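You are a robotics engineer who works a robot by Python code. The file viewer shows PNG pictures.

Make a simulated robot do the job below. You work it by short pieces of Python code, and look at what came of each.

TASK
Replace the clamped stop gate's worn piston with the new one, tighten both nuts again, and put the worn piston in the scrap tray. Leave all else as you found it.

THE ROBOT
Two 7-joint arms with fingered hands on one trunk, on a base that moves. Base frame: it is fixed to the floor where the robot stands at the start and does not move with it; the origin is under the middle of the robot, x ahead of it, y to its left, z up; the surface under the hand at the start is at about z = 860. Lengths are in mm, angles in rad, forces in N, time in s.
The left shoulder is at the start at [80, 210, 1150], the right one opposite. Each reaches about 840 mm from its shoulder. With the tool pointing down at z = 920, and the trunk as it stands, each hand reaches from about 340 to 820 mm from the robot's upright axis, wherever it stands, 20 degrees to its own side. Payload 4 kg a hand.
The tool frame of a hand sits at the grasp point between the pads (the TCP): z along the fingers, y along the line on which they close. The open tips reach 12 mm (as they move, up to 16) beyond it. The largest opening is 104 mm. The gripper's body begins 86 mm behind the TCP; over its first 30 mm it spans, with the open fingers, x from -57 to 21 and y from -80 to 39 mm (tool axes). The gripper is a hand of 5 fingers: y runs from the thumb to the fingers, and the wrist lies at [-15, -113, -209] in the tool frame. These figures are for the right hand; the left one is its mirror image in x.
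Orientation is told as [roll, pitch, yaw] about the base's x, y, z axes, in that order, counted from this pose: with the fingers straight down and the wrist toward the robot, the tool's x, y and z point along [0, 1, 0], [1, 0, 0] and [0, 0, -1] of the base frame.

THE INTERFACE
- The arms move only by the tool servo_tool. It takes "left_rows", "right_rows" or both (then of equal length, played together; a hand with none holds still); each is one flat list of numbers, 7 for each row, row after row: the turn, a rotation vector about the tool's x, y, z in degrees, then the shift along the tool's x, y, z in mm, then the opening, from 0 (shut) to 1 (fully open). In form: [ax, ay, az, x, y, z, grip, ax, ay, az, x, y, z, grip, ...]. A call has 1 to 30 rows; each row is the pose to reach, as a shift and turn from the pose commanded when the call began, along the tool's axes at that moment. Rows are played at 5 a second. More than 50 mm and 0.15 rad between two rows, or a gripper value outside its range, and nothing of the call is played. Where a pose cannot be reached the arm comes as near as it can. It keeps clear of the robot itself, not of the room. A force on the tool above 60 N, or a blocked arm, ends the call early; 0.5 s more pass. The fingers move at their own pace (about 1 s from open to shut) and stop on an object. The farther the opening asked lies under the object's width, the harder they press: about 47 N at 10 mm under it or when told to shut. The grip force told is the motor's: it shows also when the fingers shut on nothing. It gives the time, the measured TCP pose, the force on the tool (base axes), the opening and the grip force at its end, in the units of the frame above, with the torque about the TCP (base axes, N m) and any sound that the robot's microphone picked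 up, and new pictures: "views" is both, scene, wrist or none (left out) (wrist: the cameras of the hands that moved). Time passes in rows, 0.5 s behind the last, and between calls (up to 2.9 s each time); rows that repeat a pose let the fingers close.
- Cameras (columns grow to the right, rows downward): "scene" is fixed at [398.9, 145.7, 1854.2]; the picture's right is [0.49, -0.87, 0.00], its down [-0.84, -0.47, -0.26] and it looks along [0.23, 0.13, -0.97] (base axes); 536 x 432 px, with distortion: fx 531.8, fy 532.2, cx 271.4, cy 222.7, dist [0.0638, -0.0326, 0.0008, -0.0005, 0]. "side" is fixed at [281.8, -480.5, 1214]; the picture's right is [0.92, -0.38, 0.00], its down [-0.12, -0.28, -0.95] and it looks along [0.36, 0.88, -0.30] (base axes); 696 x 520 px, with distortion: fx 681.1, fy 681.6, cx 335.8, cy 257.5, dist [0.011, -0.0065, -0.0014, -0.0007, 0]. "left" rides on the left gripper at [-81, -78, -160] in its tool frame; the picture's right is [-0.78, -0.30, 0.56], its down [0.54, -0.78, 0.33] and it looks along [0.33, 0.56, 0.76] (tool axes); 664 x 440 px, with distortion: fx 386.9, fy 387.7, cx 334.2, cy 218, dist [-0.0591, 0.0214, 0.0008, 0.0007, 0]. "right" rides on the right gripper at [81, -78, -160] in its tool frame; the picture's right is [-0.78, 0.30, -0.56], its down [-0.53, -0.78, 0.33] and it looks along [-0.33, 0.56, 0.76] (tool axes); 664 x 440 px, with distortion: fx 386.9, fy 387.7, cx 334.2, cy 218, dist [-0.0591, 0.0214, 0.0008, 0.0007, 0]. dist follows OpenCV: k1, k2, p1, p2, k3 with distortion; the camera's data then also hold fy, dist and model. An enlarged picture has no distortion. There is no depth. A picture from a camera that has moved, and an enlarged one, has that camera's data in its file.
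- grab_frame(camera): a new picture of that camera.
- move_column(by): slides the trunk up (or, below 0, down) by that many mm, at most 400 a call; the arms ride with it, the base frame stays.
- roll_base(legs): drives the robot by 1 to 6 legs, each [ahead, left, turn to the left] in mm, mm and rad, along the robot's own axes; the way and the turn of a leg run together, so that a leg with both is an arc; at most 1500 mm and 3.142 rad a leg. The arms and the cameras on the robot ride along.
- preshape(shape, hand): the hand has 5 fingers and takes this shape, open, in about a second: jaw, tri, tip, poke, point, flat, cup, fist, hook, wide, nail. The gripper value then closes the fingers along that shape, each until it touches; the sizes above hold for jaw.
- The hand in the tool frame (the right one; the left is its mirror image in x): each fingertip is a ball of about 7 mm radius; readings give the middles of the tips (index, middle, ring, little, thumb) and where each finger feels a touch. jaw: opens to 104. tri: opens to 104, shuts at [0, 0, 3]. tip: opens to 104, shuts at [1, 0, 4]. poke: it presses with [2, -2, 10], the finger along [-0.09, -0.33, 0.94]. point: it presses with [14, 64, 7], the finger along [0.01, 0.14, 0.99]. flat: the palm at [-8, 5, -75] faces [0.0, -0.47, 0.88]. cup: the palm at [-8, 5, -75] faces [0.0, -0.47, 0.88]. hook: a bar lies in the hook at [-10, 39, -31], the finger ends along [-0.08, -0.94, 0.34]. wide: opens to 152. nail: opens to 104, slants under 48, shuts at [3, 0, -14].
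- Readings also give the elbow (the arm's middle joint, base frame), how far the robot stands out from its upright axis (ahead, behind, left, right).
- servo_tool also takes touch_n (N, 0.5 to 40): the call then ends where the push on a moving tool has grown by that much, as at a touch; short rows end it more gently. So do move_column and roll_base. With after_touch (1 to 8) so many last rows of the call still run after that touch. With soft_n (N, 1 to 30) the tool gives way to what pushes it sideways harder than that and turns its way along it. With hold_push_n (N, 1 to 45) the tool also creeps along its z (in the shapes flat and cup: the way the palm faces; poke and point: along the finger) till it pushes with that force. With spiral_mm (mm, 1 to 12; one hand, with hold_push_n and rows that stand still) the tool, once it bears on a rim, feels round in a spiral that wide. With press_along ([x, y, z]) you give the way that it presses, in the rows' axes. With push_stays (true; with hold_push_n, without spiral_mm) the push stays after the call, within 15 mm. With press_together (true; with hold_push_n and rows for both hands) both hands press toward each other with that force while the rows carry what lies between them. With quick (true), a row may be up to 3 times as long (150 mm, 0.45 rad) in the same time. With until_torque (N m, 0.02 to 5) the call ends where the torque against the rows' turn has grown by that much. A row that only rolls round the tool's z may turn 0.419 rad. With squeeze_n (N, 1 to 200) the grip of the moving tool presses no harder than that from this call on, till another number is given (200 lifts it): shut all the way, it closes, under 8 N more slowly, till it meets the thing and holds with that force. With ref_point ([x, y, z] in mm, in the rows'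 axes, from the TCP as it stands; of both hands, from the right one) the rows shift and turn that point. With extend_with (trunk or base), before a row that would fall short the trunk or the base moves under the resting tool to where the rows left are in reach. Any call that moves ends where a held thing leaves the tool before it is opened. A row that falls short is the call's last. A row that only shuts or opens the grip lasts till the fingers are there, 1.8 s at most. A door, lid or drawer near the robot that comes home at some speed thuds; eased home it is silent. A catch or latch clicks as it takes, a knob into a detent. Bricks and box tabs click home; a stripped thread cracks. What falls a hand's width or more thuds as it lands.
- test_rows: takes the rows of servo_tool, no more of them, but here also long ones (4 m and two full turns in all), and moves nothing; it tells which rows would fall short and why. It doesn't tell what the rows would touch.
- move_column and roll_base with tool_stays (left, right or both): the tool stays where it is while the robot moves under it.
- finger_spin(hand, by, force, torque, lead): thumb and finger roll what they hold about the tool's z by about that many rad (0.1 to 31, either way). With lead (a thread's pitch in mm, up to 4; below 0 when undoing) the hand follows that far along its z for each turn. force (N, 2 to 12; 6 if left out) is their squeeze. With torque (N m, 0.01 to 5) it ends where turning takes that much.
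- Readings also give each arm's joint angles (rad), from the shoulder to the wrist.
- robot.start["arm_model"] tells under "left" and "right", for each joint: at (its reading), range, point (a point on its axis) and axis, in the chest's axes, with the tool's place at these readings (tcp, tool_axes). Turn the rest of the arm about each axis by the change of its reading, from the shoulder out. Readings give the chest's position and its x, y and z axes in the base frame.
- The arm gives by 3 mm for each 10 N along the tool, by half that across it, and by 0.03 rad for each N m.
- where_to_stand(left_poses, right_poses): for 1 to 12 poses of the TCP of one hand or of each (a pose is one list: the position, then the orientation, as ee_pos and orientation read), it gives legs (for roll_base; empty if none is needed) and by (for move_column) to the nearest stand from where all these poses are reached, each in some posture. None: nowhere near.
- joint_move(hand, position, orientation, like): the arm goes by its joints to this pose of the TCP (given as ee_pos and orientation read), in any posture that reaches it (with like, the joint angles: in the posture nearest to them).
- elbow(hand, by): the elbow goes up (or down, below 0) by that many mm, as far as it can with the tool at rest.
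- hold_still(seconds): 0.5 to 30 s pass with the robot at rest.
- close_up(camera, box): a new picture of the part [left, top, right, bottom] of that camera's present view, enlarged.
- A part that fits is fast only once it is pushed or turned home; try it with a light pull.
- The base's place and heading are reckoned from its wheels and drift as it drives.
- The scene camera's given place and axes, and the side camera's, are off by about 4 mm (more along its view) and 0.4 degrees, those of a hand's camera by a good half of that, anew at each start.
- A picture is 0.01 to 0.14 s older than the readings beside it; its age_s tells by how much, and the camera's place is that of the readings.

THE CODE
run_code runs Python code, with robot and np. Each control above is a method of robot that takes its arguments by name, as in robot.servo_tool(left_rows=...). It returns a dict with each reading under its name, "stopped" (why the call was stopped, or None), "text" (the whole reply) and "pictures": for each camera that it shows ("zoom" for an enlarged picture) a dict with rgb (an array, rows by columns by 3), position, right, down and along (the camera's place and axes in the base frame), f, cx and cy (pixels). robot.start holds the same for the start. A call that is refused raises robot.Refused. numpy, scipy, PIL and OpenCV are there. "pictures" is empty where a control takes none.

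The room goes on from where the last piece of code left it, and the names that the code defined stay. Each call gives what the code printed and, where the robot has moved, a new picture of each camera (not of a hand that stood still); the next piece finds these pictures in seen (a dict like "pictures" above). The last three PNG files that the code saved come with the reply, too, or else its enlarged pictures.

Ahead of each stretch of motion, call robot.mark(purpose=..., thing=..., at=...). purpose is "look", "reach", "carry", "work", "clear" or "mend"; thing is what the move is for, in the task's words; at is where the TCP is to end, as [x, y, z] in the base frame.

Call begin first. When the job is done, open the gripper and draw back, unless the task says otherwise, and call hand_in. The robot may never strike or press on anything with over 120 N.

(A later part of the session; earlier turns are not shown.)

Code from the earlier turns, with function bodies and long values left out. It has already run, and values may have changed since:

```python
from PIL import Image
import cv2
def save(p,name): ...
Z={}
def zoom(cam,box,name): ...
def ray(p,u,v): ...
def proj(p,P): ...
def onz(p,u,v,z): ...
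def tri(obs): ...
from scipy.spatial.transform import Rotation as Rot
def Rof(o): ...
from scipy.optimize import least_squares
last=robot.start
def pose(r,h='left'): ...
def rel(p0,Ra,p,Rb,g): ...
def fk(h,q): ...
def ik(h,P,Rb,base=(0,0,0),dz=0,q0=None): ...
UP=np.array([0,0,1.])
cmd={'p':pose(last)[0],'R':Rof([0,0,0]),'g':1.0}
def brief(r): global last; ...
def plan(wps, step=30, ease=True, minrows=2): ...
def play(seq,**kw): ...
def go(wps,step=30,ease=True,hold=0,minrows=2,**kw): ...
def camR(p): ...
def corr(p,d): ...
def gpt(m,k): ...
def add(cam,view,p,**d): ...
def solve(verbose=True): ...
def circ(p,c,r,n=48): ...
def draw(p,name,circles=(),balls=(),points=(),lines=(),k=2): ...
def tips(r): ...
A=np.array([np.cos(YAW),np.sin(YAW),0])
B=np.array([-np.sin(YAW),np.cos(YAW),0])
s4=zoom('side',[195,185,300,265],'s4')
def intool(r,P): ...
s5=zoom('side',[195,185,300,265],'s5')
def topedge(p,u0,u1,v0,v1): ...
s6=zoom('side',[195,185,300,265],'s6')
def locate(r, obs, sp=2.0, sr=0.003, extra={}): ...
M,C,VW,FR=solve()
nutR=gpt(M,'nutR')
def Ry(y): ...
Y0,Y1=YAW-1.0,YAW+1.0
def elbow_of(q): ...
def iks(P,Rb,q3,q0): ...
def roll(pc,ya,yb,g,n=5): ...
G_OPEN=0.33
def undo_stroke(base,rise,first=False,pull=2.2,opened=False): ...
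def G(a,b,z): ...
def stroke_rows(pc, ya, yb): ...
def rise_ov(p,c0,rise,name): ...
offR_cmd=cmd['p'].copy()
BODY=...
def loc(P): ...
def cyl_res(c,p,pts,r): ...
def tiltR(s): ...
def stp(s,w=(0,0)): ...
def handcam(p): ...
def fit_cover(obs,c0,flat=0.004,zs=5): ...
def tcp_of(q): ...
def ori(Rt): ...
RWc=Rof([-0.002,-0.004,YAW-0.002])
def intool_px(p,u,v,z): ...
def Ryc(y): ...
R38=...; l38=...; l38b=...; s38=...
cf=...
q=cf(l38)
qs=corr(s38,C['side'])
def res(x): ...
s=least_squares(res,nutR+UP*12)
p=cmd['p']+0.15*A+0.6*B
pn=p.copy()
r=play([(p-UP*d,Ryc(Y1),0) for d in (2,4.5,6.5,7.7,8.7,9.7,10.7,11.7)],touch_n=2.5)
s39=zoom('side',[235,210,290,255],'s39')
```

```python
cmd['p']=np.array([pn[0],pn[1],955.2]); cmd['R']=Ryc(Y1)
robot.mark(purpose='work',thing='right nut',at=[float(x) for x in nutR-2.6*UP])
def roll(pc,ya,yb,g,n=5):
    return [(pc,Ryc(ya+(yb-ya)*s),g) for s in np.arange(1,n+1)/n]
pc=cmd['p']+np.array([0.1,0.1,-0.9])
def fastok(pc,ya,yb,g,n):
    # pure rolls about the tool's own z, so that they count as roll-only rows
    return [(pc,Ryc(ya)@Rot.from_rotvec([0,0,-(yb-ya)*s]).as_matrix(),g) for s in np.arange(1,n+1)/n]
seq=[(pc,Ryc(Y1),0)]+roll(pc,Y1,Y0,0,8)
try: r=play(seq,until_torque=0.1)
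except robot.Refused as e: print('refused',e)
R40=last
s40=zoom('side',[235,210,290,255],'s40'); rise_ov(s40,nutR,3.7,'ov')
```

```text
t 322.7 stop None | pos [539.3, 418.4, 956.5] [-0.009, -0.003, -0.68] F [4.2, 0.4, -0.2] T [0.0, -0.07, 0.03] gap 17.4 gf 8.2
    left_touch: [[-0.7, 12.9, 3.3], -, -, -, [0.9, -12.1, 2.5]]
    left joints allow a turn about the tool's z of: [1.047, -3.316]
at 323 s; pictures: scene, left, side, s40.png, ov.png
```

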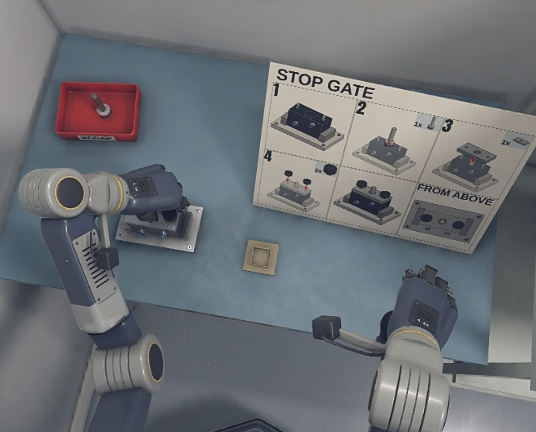

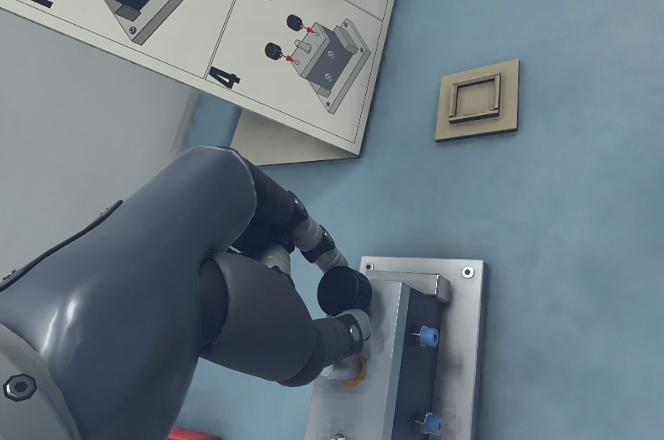

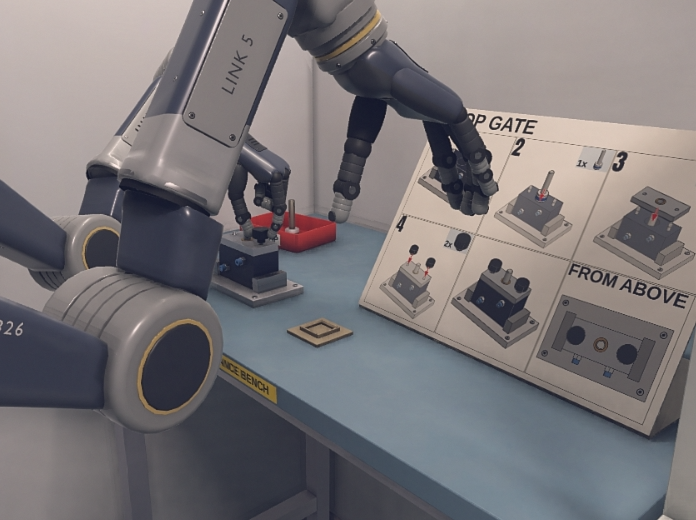

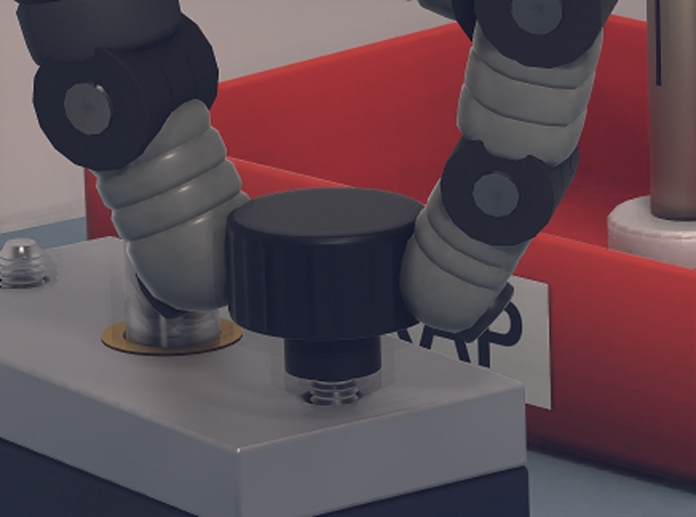

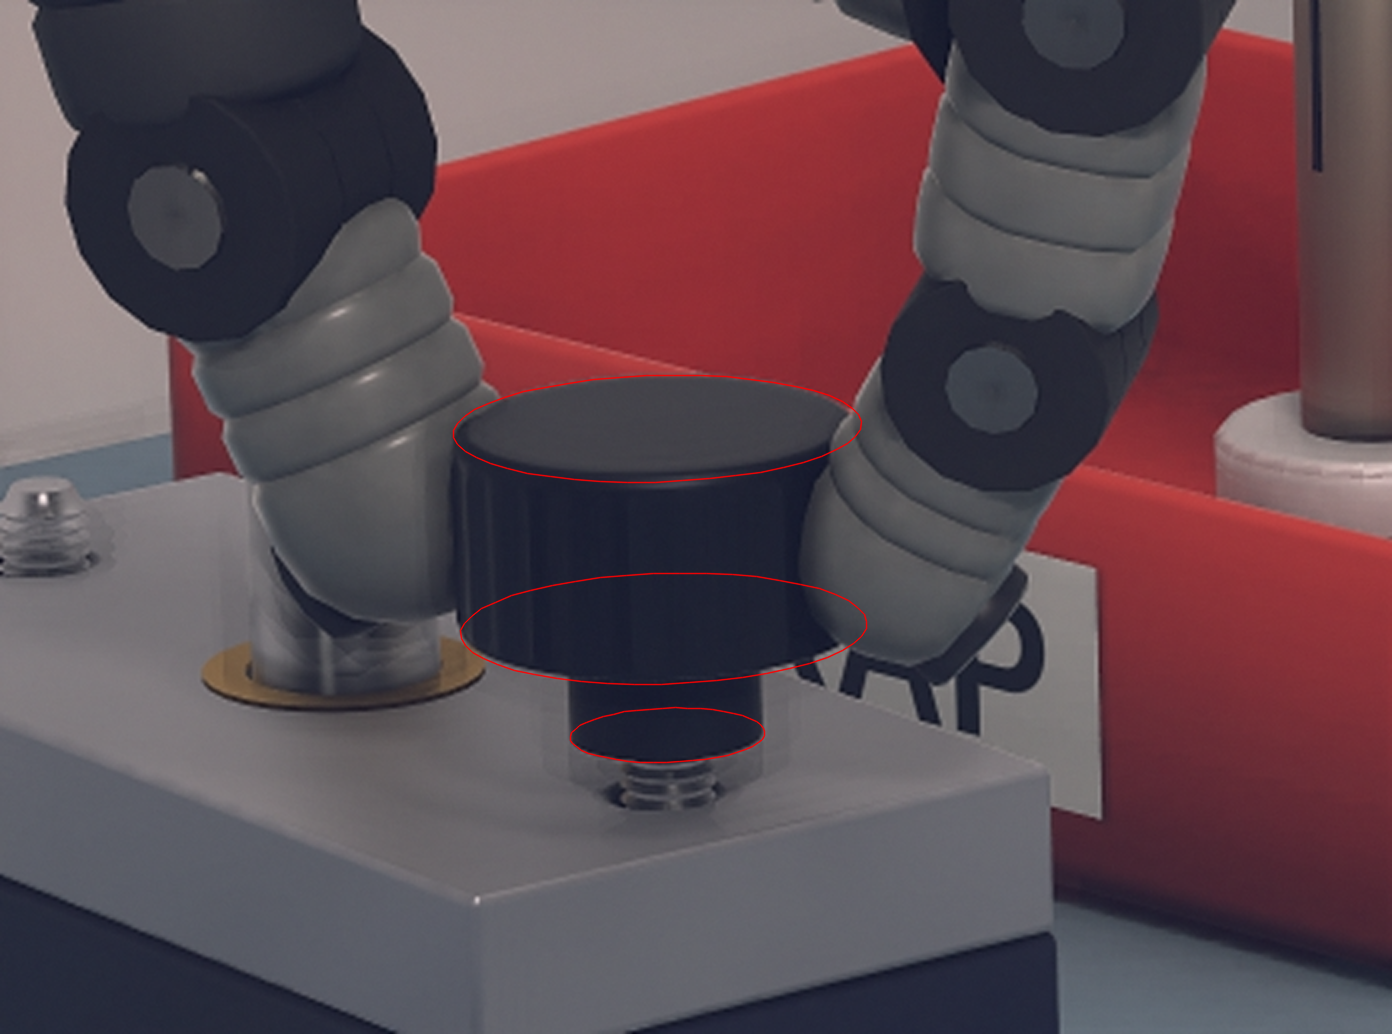

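```python
baseR=np.array([pc[0]+0.7,pc[1]+0.1,pc[2]-3.7+0.3])
r=play([(baseR+UP*(3.7+1.3),Ryc(Y0),0)]*3)
s41=zoom('side',[235,210,290,255],'s41'); print(topedge(s40,320,340,170,230),topedge(s41,320,340,170,230))
```

```text
t 323.3 stop None | pos [539.6, 418.4, 956.7] [-0.011, -0.003, -0.68] F [3.0, 0.2, -1.5] T [-0.02, 0.0, -0.02] gap 17.3 gf 7.8
    left_mean force: [2.61, 0.61, -1.44]
    left_touch: [[0.1, 12.7, 4.4], -, -, -, [0.0, -12.6, 1.2]]
    right_mean force: [0.07, 0.03, -0.11]
    left joints allow a turn about the tool's z of: [1.047, -3.316]
187.6764392324094 187.65869565217392
at 323 s; pictures: scene, side, s41.png
```

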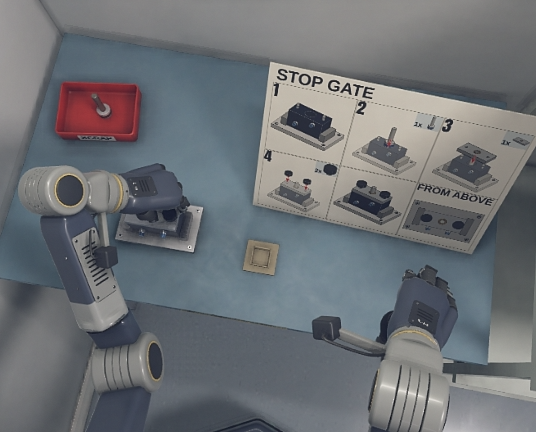

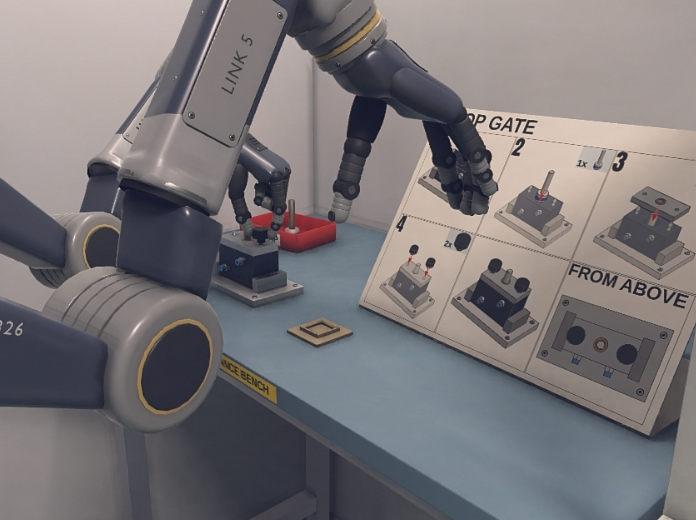

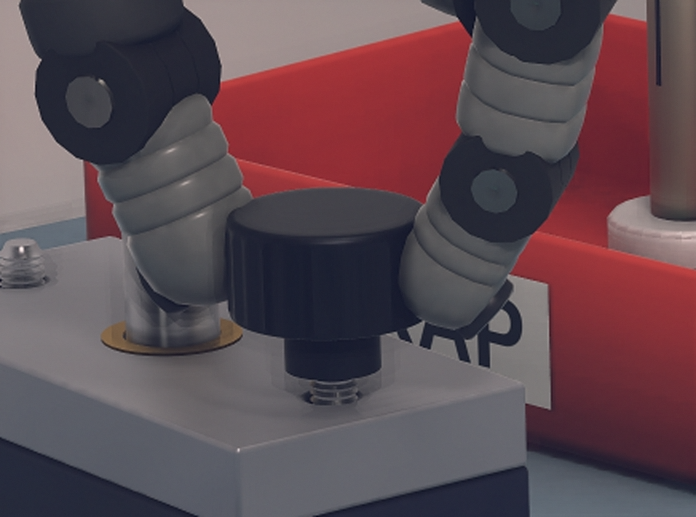

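```python
baseR=baseR+np.array([0.2,0,-0.3])
def stroke_rows(pc,ya,yb):
    return [(pc,Ryc(yb),G_OPEN)]*2+roll(pc,yb,ya,G_OPEN,5)+[(pc,Ryc(ya),0.0)]*1+roll(pc,ya,yb,0.0,5)
rise=3.7; e0=topedge(s41,320,340,170,230)
for k in range(5):
    seq=stroke_rows(baseR+UP*(rise-.16),Y1,Y0)+stroke_rows(baseR+UP*(rise-.48),Y1,Y0)
    r=play(seq,squeeze_n=8)
    s42=zoom('side',[235,210,290,255],'s42'); rise=3.7-(topedge(s42,320,340,170,230)-e0)/7.75; print('rise',round(rise,2))
    if r['stopped'] or rise<0.75: break
```

```text
t 332.0 stop None | pos [537.8, 419.2, 955.3] [-0.009, -0.001, -0.68] F [3.2, 1.9, 0.3] T [-0.01, 0.01, 0.01] gap 19.3 gf 8.0
    left_touch: [[-0.3, 11.9, 4.3], -, -, -, [0.1, -10.9, 2.3]]
    left joints allow a turn about the tool's z of: [1.047, -3.316]
rise 3.03
t 341.6 stop None | pos [540.4, 418.9, 953.1] [-0.008, -0.002, -0.676] F [1.2, 0.3, 0.3] T [-0.03, -0.03, 0.01] gap 18.1 gf 8.2
    left_touch: [[-0.4, 10.9, 4.2], -, -, -, [-1.4, -12.2, 2.7]]
    left joints allow a turn about the tool's z of: [1.047, -3.316]
rise 2.38
t 351.7 stop None | pos [539.9, 419.4, 952.7] [-0.007, -0.004, -0.679] F [1.9, -0.2, -0.1] T [-0.01, 0.01, 0.01] gap 19.8 gf 8.0
    left_touch: [[-1.4, 11.8, 3.7], -, -, -, [-0.1, -12.4, 1.7]]
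    left joints allow a turn about the tool's z of: [1.047, -3.316]
rise 1.77
t 361.5 stop None | pos [539.2, 419.9, 953.2] [-0.008, -0.004, -0.676] F [1.6, -0.2, 0.0] T [-0.04, -0.03, 0.01] gap 19.2 gf 8.4
    left_touch: [[-1.3, 12.1, 4.1], -, -, -, [0.6, -11.7, 2.4]]
    left joints allow a turn about the tool's z of: [1.047, -3.316]
rise 1.14
t 371.2 stop None | pos [537.7, 419.4, 953.4] [-0.003, -0.006, -0.679] F [0.9, 0.5, -0.5] T [0.0, 0.03, 0.02] gap 20.6 gf 8.0
    left_touch: [[-2.1, 13.0, 3.3], -, -, -, [0.8, -12.5, 2.9]]
    left joints allow a turn about the tool's z of: [1.047, -3.316]
rise 0.5
at 371 s; pictures: scene, left, side, s42.png
```

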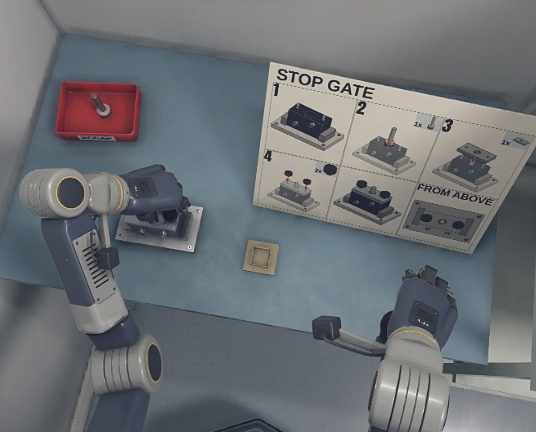

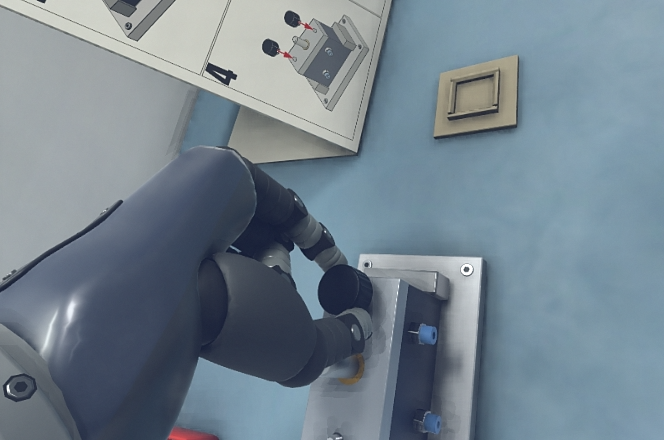

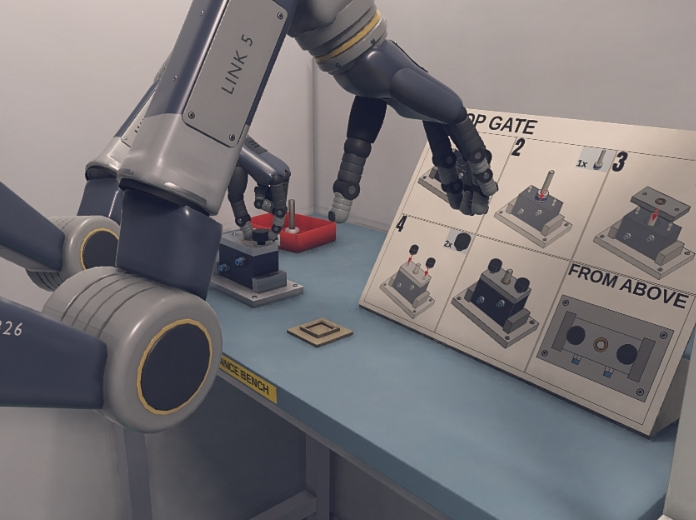

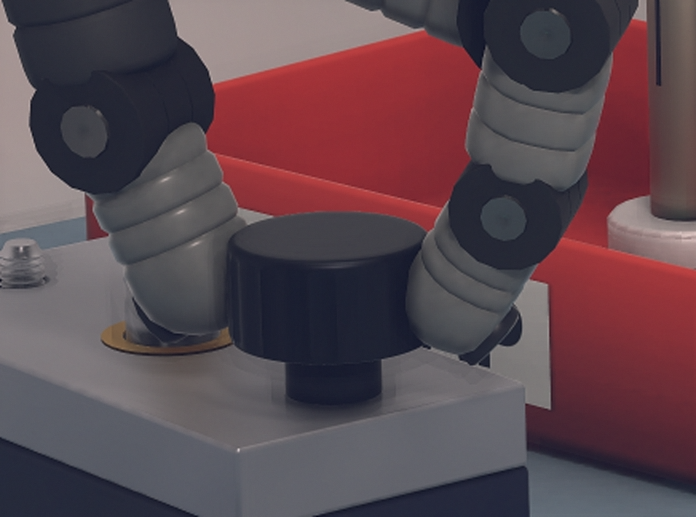

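```python
s43=zoom('side',[195,185,300,265],'s43'); print('orig',topedge(s4,425,445,270,295),'now',topedge(s43,425,445,270,295))
def regrip(pc,sq=12):
    return play([(pc,Ryc(Y0),G_OPEN)]*2+roll(pc,Y0,Y1,G_OPEN,5)+[(pc,Ryc(Y1),0.0)]*2,squeeze_n=sq)
for k in range(3):
    pc=baseR+UP*max(rise-.16,0)
    r=regrip(pc); t0=np.array(r['left_torque'])
    r=play(roll(pc,Y1,Y0,0.0,9),until_torque=0.1)
    rise-=0.32
    if r['stopped']: break
s44=zoom('side',[195,185,300,265],'s44'); R44=r
```

```text
orig 282.2615189873418 now 280.4901880621423
t 375.5 stop None | pos [538.0, 418.7, 951.5] [0.001, -0.003, 1.326] F [-0.8, -0.3, -0.8] T [0.04, 0.01, 0.02] gap 20.0 gf 12.0
    left_mean force: [-0.14, -0.22, -0.08]
    left_touch: [[-0.3, 12.2, 3.8], -, -, -, [-0.9, -12.4, 2.1]]
    right_mean force: [0.11, -0.23, 0.26]
    left joints allow a turn about the tool's z of: [2.967, -1.396]
t 377.8 stop None | pos [538.4, 418.8, 952.0] [-0.006, -0.003, -0.675] F [2.3, 0.9, 0.8] T [0.02, -0.01, 0.04] gap 19.4 gf 12.0
    left_touch: [[-0.5, 11.9, 4.2], -, -, -, [-1.1, -10.8, 1.8]]
    left joints allow a turn about the tool's z of: [1.047, -3.316]
t 382.1 stop None | pos [539.2, 419.6, 951.7] [0.002, -0.002, 1.33] F [0.0, 1.5, -0.6] T [0.05, 0.0, 0.0] gap 15.9 gf 12.1
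    left_mean force: [0.26, 1.38, 0.18]
    left_touch: [[-0.7, 11.2, 4.4], -, -, -, [0.7, -11.8, 2.9]]
    right_mean force: [0.07, 0.1, -0.37]
    left joints allow a turn about the tool's z of: [2.967, -1.396]
t 384.3 stop None | pos [539.8, 418.7, 951.6] [-0.002, -0.005, -0.673] F [2.0, 0.2, -0.2] T [-0.01, -0.04, 0.05] gap 15.6 gf 12.7
    left_touch: [[-1.4, 12.2, 3.4], -, -, -, [0.6, -12.2, 3.5]]
    left joints allow a turn about the tool's z of: [1.047, -3.316]
t 388.6 stop None | pos [538.8, 419.4, 951.8] [0.002, -0.006, 1.327] F [0.8, -0.3, -0.4] T [-0.02, -0.01, 0.0] gap 19.5 gf 12.2
    left_mean force: [0.28, -0.24, -0.16]
    left_touch: [[0.9, 11.8, 4.1], -, -, -, [-0.9, -11.8, 3.5]]
    right_mean force: [-0.33, 0.19, 0.07]
    left joints allow a turn about the tool's z of: [2.967, -1.396]
t 390.5 stop stopped in row 6 (left hand): the torque grew by the amount asked; the commanded pose is now the measured one | pos [537.7, 419.8, 951.1] [0.001, -0.001, 0.155] F [1.5, 0.2, -0.4] T [-0.01, -0.03, 0.13] gap 19.2 gf 12.1
    left_touch: [[-1.8, 12.6, 4.0], -, -, -, [-2.3, -10.9, 1.4]]
    left joints allow a turn about the tool's z of: [1.92, -2.443]
    stopped in row 6 (left hand): the torque grew by the amount asked; the commanded pose is now the measured one
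at 390 s; pictures: scene, left, side, s43.png, s44.png
```

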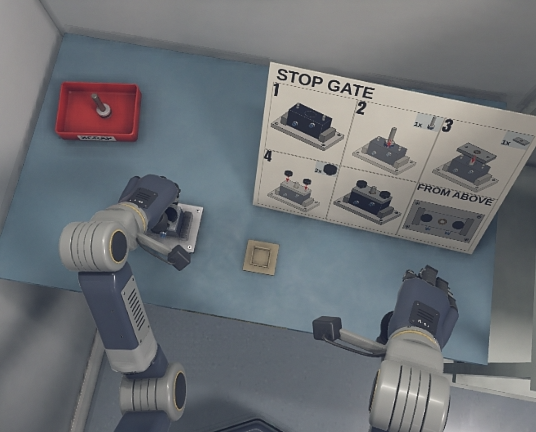

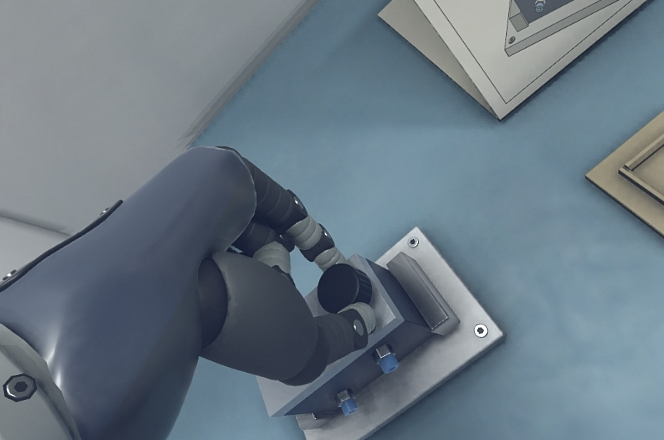

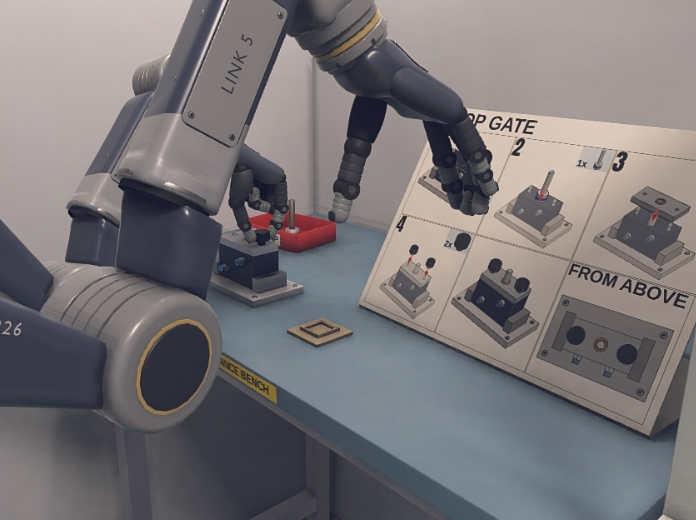

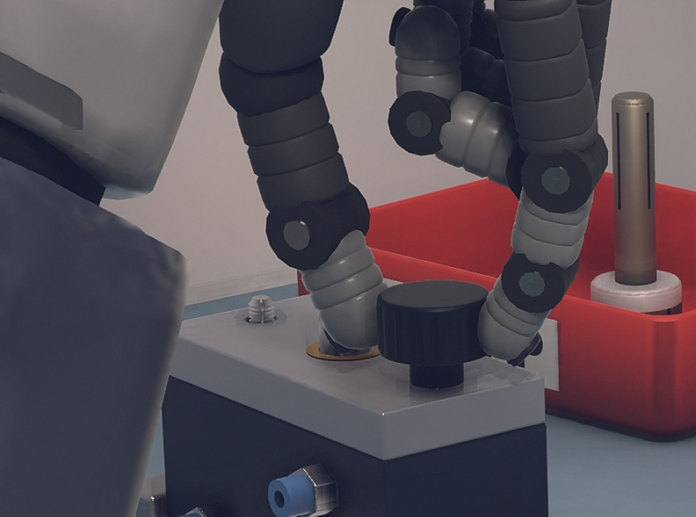

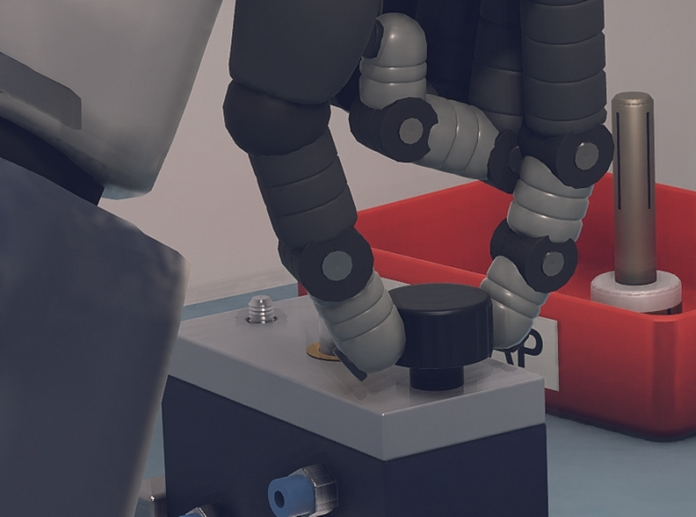

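```python
print('orig',topedge(s4,425,445,270,295),topedge(s5,425,445,270,295),topedge(s6,425,445,270,295),'now',topedge(s44,425,445,270,295))
def edge_at(p,u0,u1,v0,v1,sign=-1):
    g=np.asarray(p['rgb'],float).mean(2)[v0:v1,u0:u1].mean(1); d=sign*np.diff(g); i=int(np.argmax(d)); idx=np.arange(max(i-2,0),min(i+3,len(d))); w=np.clip(d[idx],0,None); return round(v0+.5+float((w*idx).sum()/w.sum()),2)
for nm in ('s4','s5','s43','s44'): print(nm,'collar bottom',edge_at(Z[nm],428,446,378,398,1),'cover edge',edge_at(Z[nm],440,450,435,465,-1))
l44=zoom('left',[305,250,395,325],'l44'); s45=zoom('side',[235,210,290,255],'s45'); print(3.7-(topedge(s45,320,340,170,230)-e0)/7.75)
```

```text
orig 282.2615189873418 282.42897727272725 282.8441127694859 now 283.12864549578745
s4 collar bottom 390.32 cover edge 445.08
s5 collar bottom 390.33 cover edge 445.09
s43 collar bottom 387.81 cover edge 445.34
s44 collar bottom 390.39 cover edge 445.75
-0.08446196256710392
at 390 s; pictures: l44.png, s45.png
```

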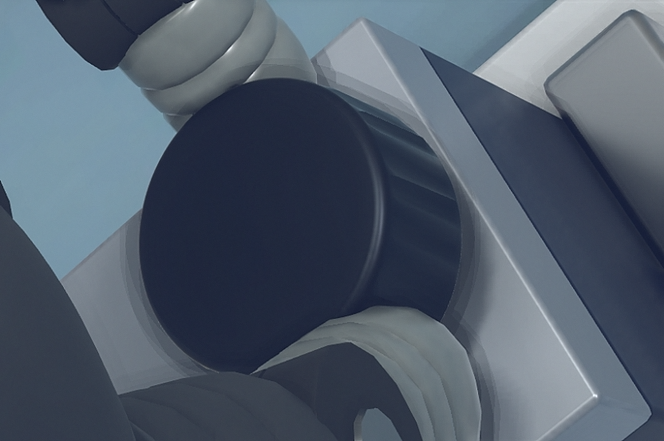

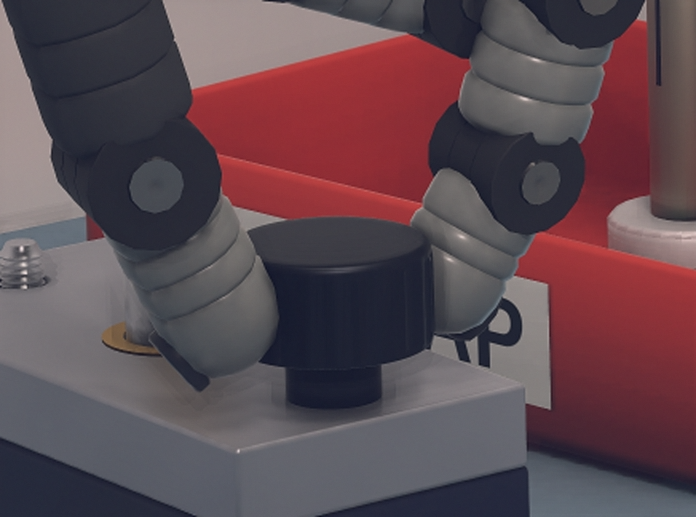

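```python
cmd['p']=pose(R44)[0]; cmd['R']=pose(R44)[1]; p=cmd['p'].copy(); Rc=cmd['R'].copy()
seq=[(p,Rc@Rot.from_rotvec([0,0,a]).as_matrix(),0) for a in (0.05,0.1,0.15,0.2,0.25,0.3,0.35,0.4)]
r=play(seq,until_torque=0.08); R45=r
l45=zoom('left',[305,250,395,325],'l45'); s46=zoom('side',[235,210,290,255],'s46'); print(3.7-(topedge(s46,320,340,170,230)-e0)/7.75, r['left_fingertips'])
```

```text
t 393.9 stop None | pos [538.0, 419.7, 950.8] [-0.003, 0.001, -0.234] F [1.0, 0.3, 2.0] T [-0.01, 0.0, 0.15] gap 19.8 gf 11.9
    left_touch: [[-2.0, 12.4, 3.3], -, -, -, [-0.9, -10.5, 3.4]]
    left joints allow a turn about the tool's z of: [1.396, -2.967]
-0.10275086537639844 [[0.0, 17.0, 3.3], [9.6, -2.5, -57.6], [25.1, -4.1, -66.1], [35.9, -5.0, -70.7], [-0.2, -15.7, 3.7]]
at 394 s; pictures: scene, left, side, l45.png, s46.png
```

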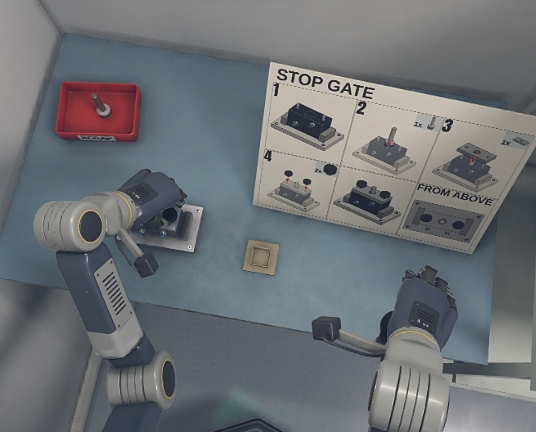

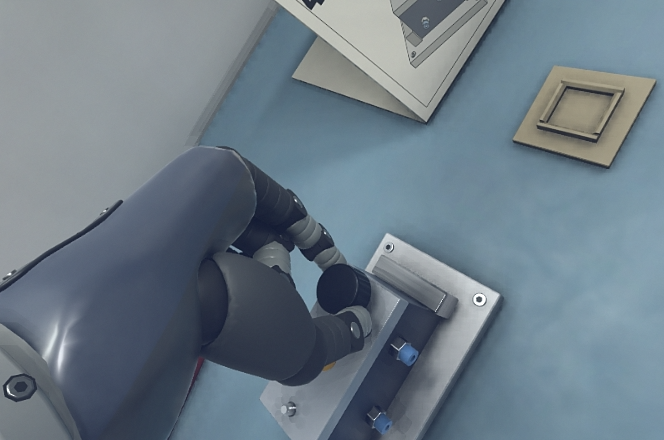

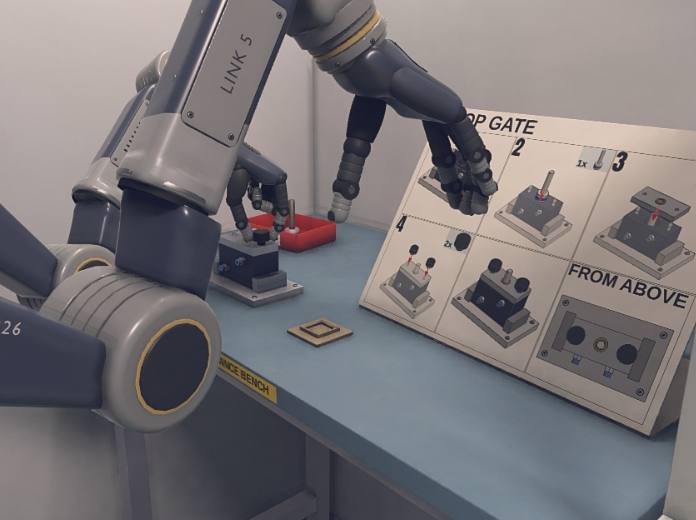

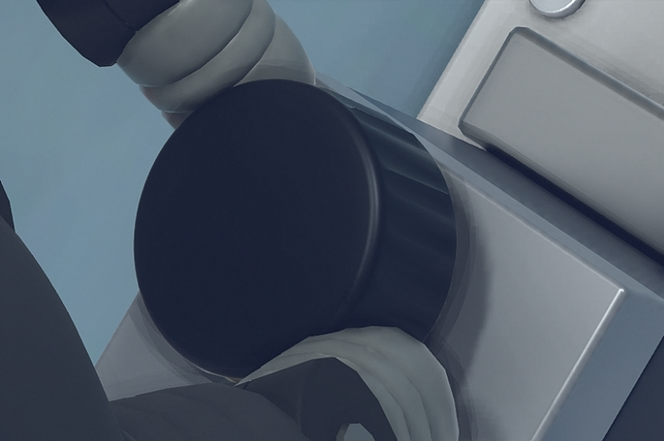

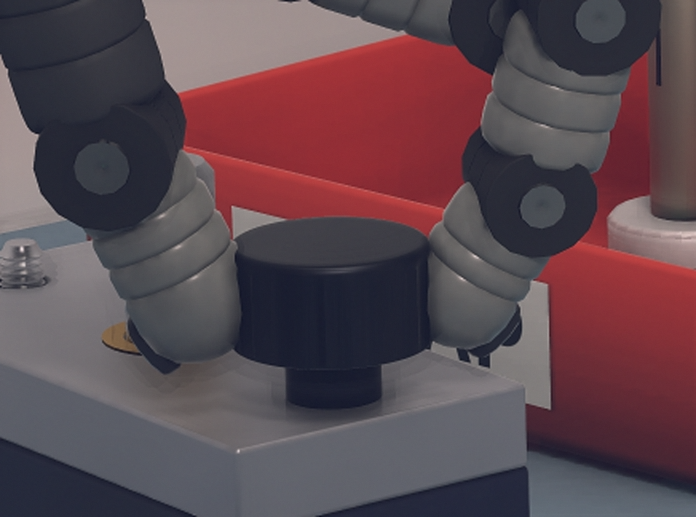

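```python
def enh(p,box,k=3,lo=15,hi=70):
    a=np.asarray(p['rgb'],float)[box[1]:box[3],box[0]:box[2]].mean(2); a=np.clip((a-lo)/(hi-lo),0,1)*255
    return cv2.resize(a.astype(np.uint8),None,fx=k,fy=k,interpolation=cv2.INTER_CUBIC)
bx=(220,260,445,375)
Image.fromarray(np.vstack([enh(Z[n],bx,4,20,55) for n in ('s45','s46')])).save('k1.png')
bx=(300,70,480,340)
Image.fromarray(np.hstack([enh(Z[n],bx,3,25,80) for n in ('l44','l45')])).save('k2.png')
```

```text
at 394 s; pictures: k1.png, k2.png
```

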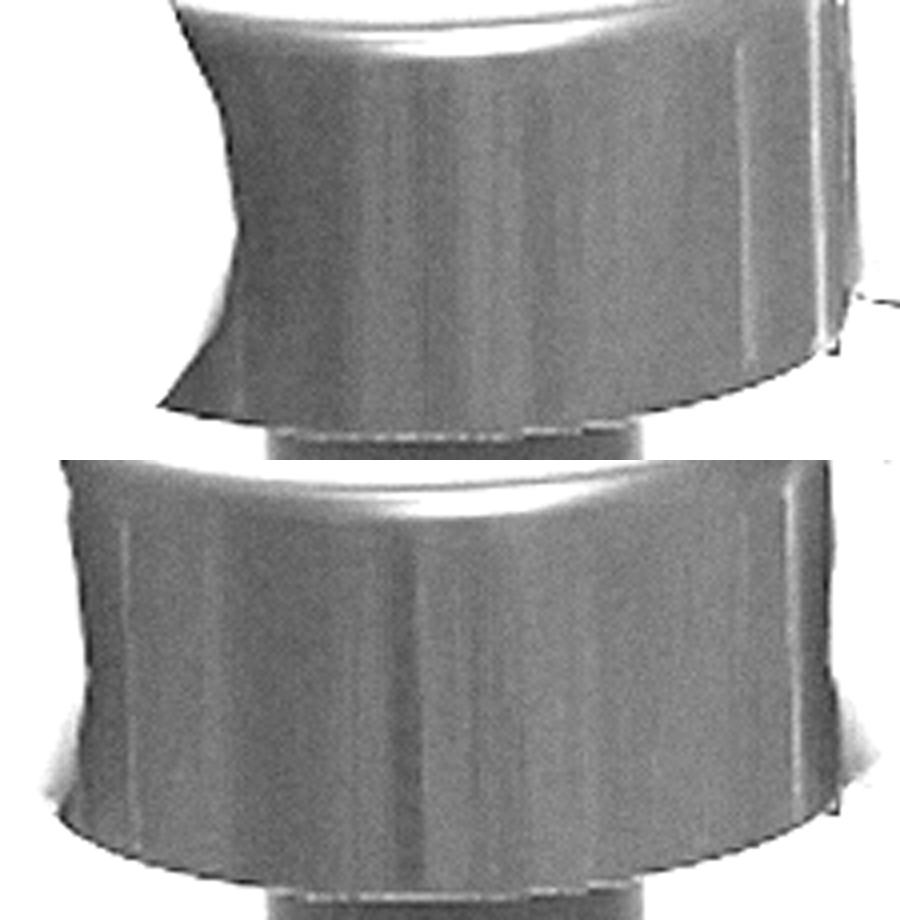

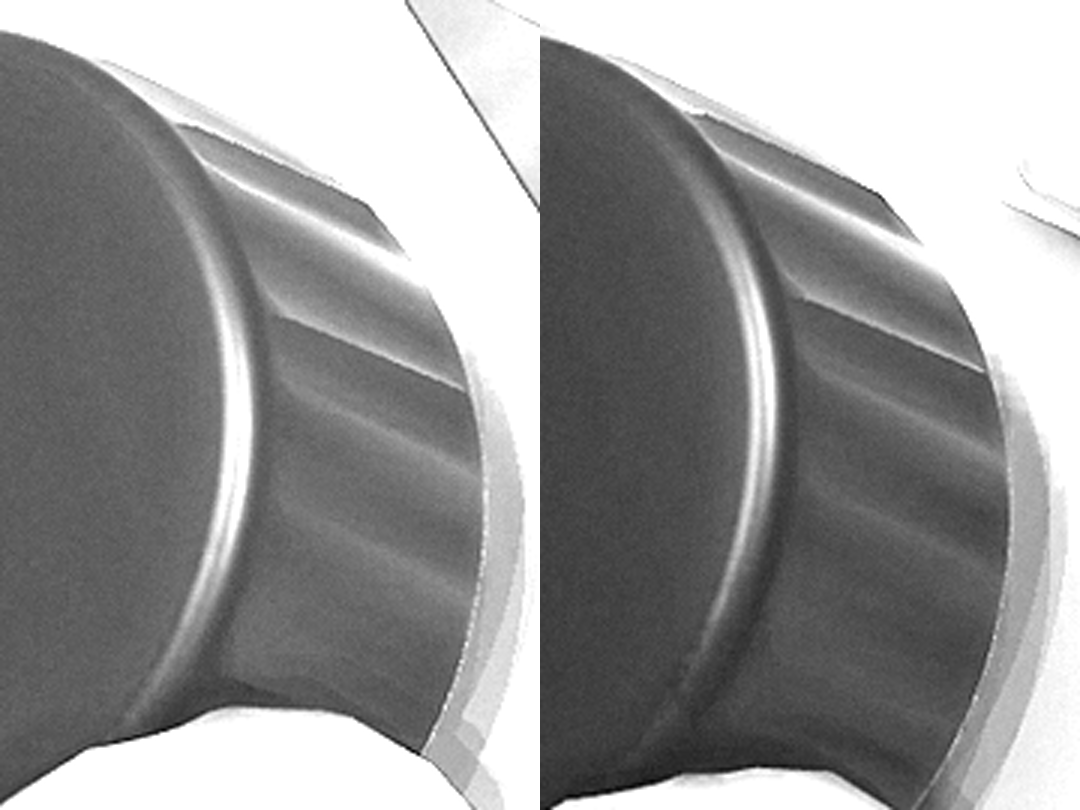

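```python
p=cmd['p'].copy(); Rc=cmd['R'].copy()
seq=[(p,Rc@Rot.from_rotvec([0,0,a]).as_matrix(),0) for a in (0.06,0.13,0.2,0.27,0.34,0.41,0.46)]
r=play(seq,until_torque=0.08); R46=r
l46=zoom('left',[305,250,395,325],'l46'); s47=zoom('side',[235,210,290,255],'s47'); print(3.7-(topedge(s47,320,340,170,230)-e0)/7.75, r['left_fingertips'])
Image.fromarray(np.vstack([enh(Z[n],(220,260,445,375),4,20,55) for n in ('s45','s46','s47')])).save('k1.png')
Image.fromarray(np.hstack([enh(Z[n],(300,70,480,340),3,25,80) for n in ('l44','l45','l46')])).save('k2.png')
```

```text
t 395.8 stop None | pos [536.7, 415.9, 950.6] [-0.007, 0.002, -0.707] F [-5.3, -6.7, 0.5] T [-0.02, 0.0, 0.07] gap 18.7 gf 12.4
    left_touch: [[0.1, 12.6, 3.5], -, -, -, [4.3, -10.7, 3.4]]
    left joints allow a turn about the tool's z of: [1.047, -3.316]
-0.1570459983049708 [[-2.6, 15.8, 4.6], [9.6, -2.5, -57.6], [25.1, -4.1, -66.1], [35.9, -5.0, -70.7], [1.5, -16.3, 2.7]]
at 396 s; pictures: scene, left, side, s47.png, k1.png, k2.png
```

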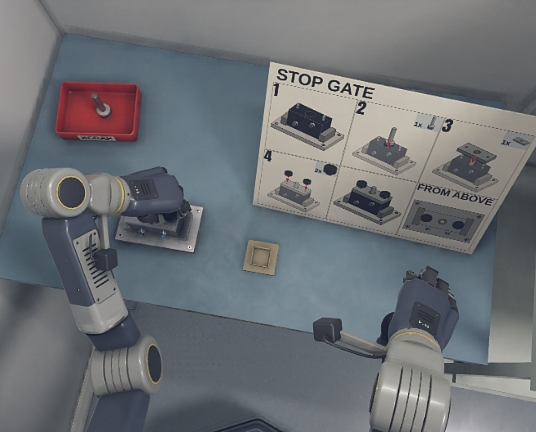

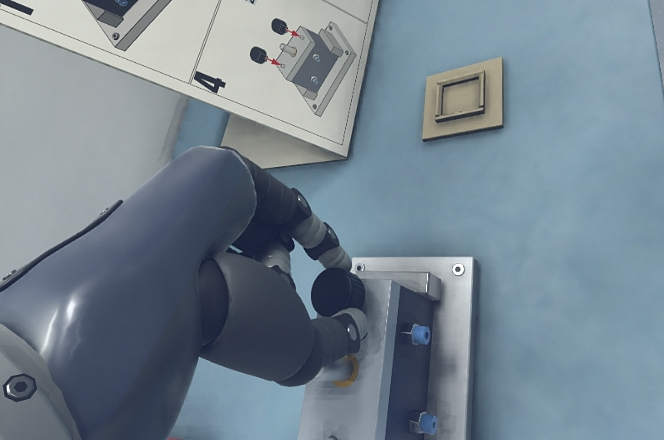

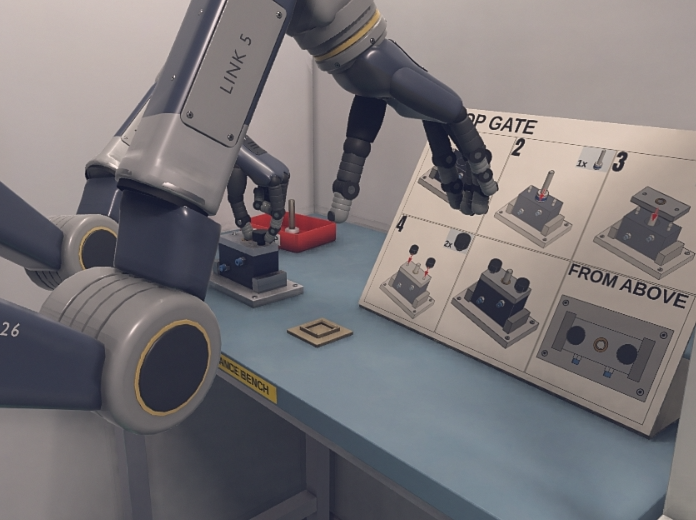

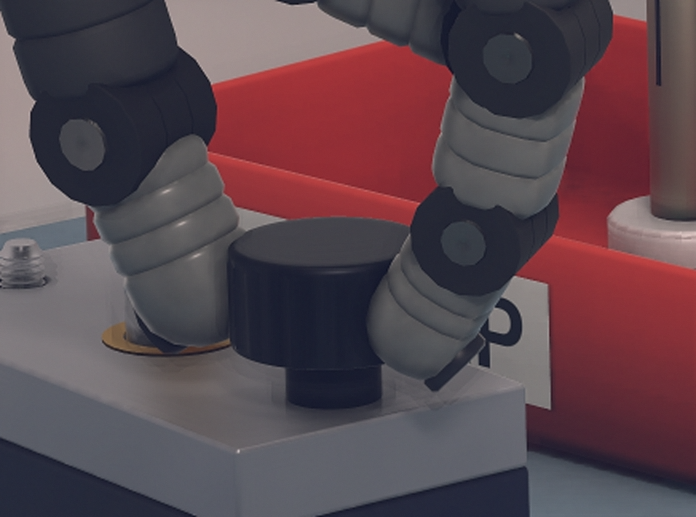

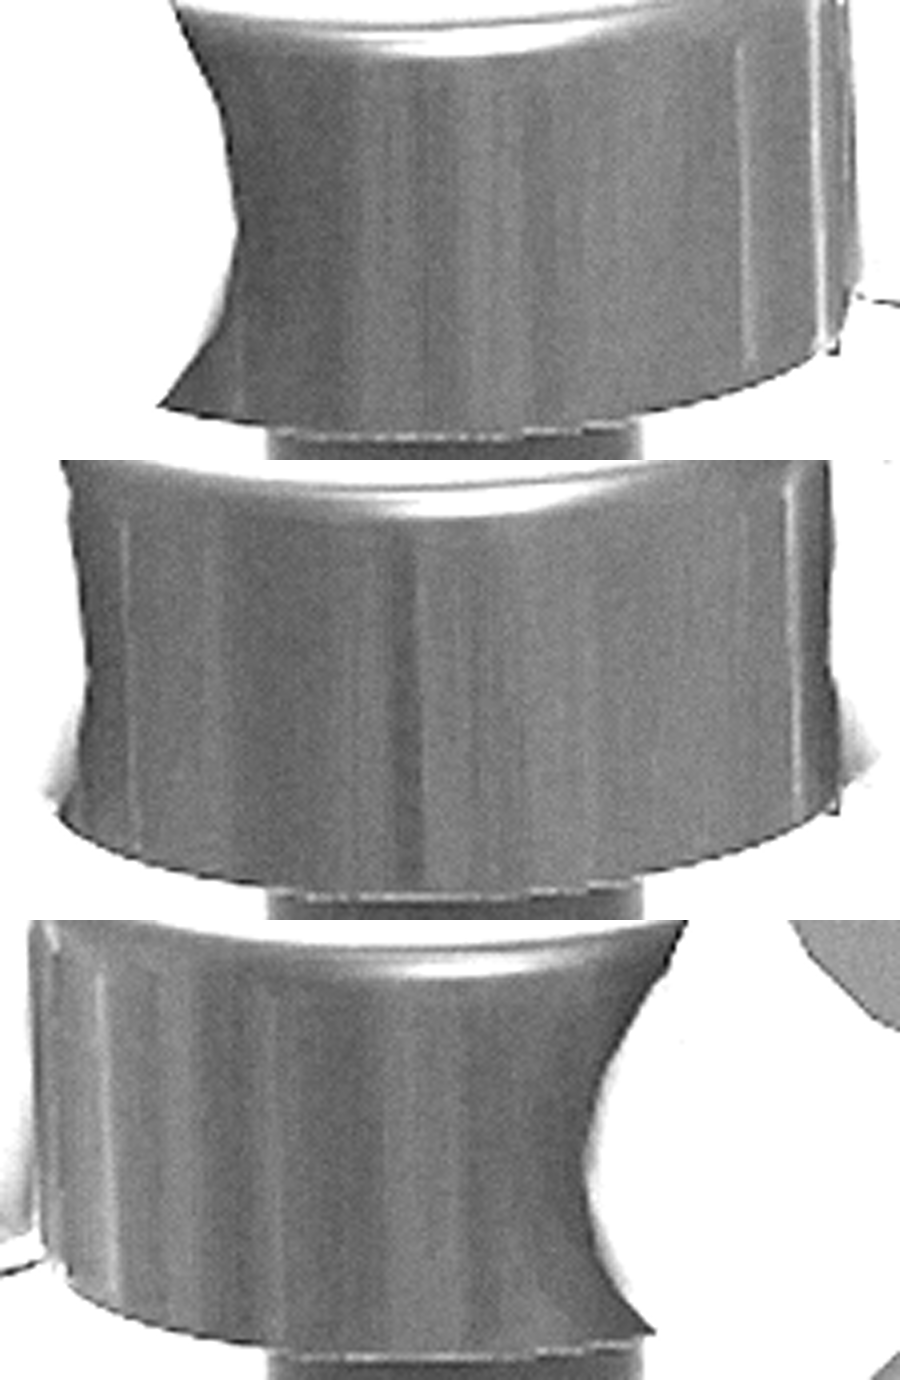

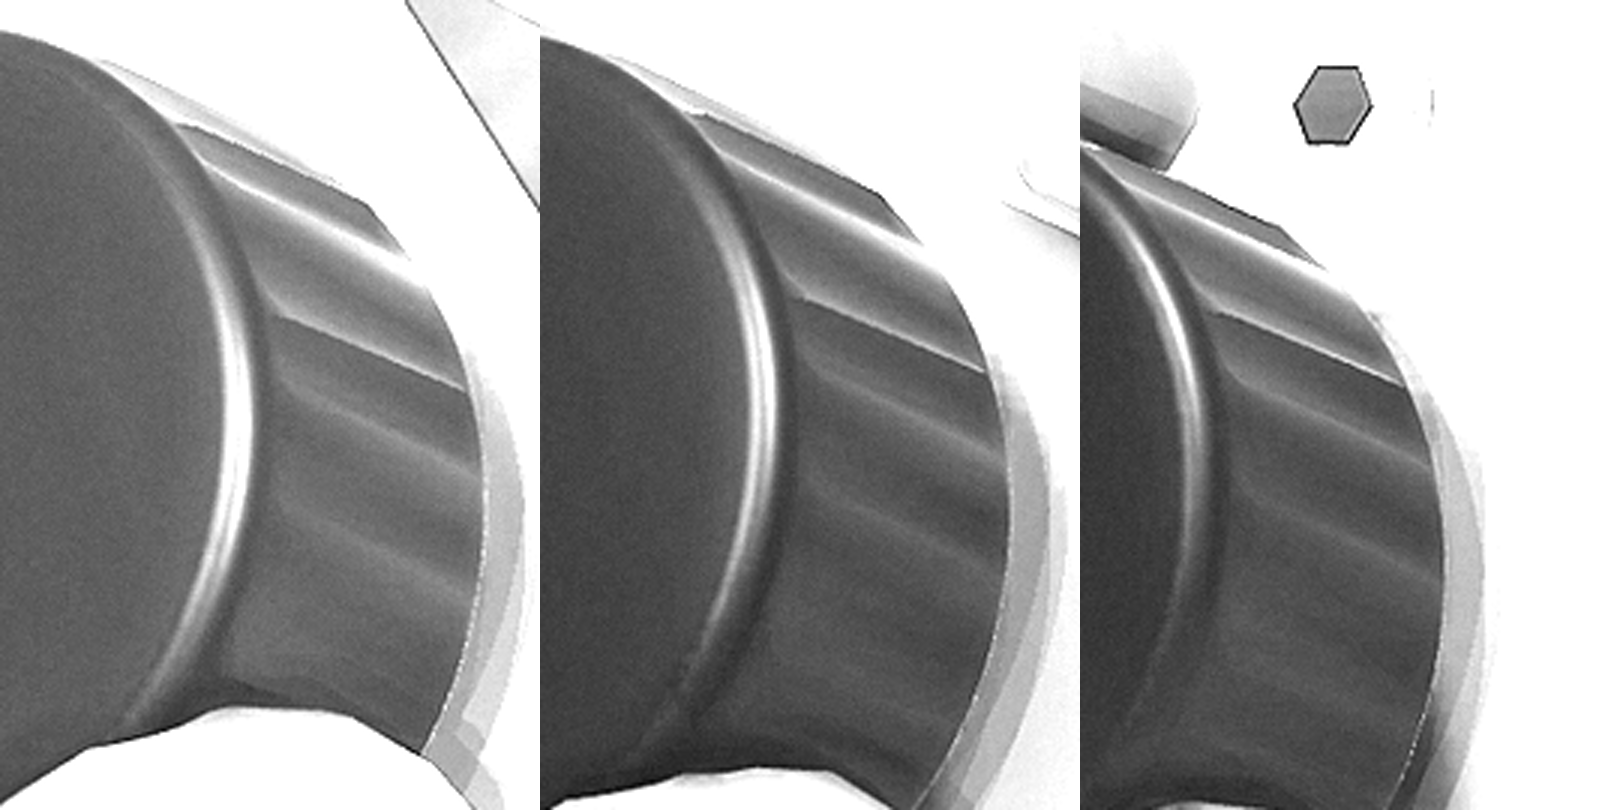

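```python
def Ryc(y): return Rof([0,0,y])
baseR=np.array([539.0,419.4,951.6]); ya=R46['left_orientation'][2]+0.01
p=cmd['p'].copy()
seq=[(p,cmd['R'],G_OPEN),(baseR,Ryc(ya),G_OPEN)]+roll(baseR,ya,0.85,G_OPEN,4)+[(baseR,Ryc(0.85),0.0)]*3
r=play(seq,squeeze_n=14); print(r['left_fingertips'])
l47=zoom('left',[305,250,395,325],'l47'); s48=zoom('side',[235,210,290,255],'s48')
```

```text
t 401.3 stop None | pos [538.4, 419.9, 952.1] [-0.001, -0.003, 0.854] F [1.0, 0.7, -0.4] T [0.01, -0.03, -0.02] gap 19.5 gf 6.9
    left_mean force: [0.32, 0.95, -0.55]
    left_touch: [[-0.4, 11.7, 4.7], -, -, -, [-0.7, -12.8, 3.5]]
    right_mean force: [0.07, 0.06, 0.24]
    left joints allow a turn about the tool's z of: [2.443, -1.745]
[[0.1, 16.8, 3.6], [8.1, -3.9, -57.0], [25.2, -5.8, -63.5], [35.5, -6.8, -69.3], [-0.2, -18.6, 2.8]]
at 401 s; pictures: scene, left, side, l47.png, s48.png
```

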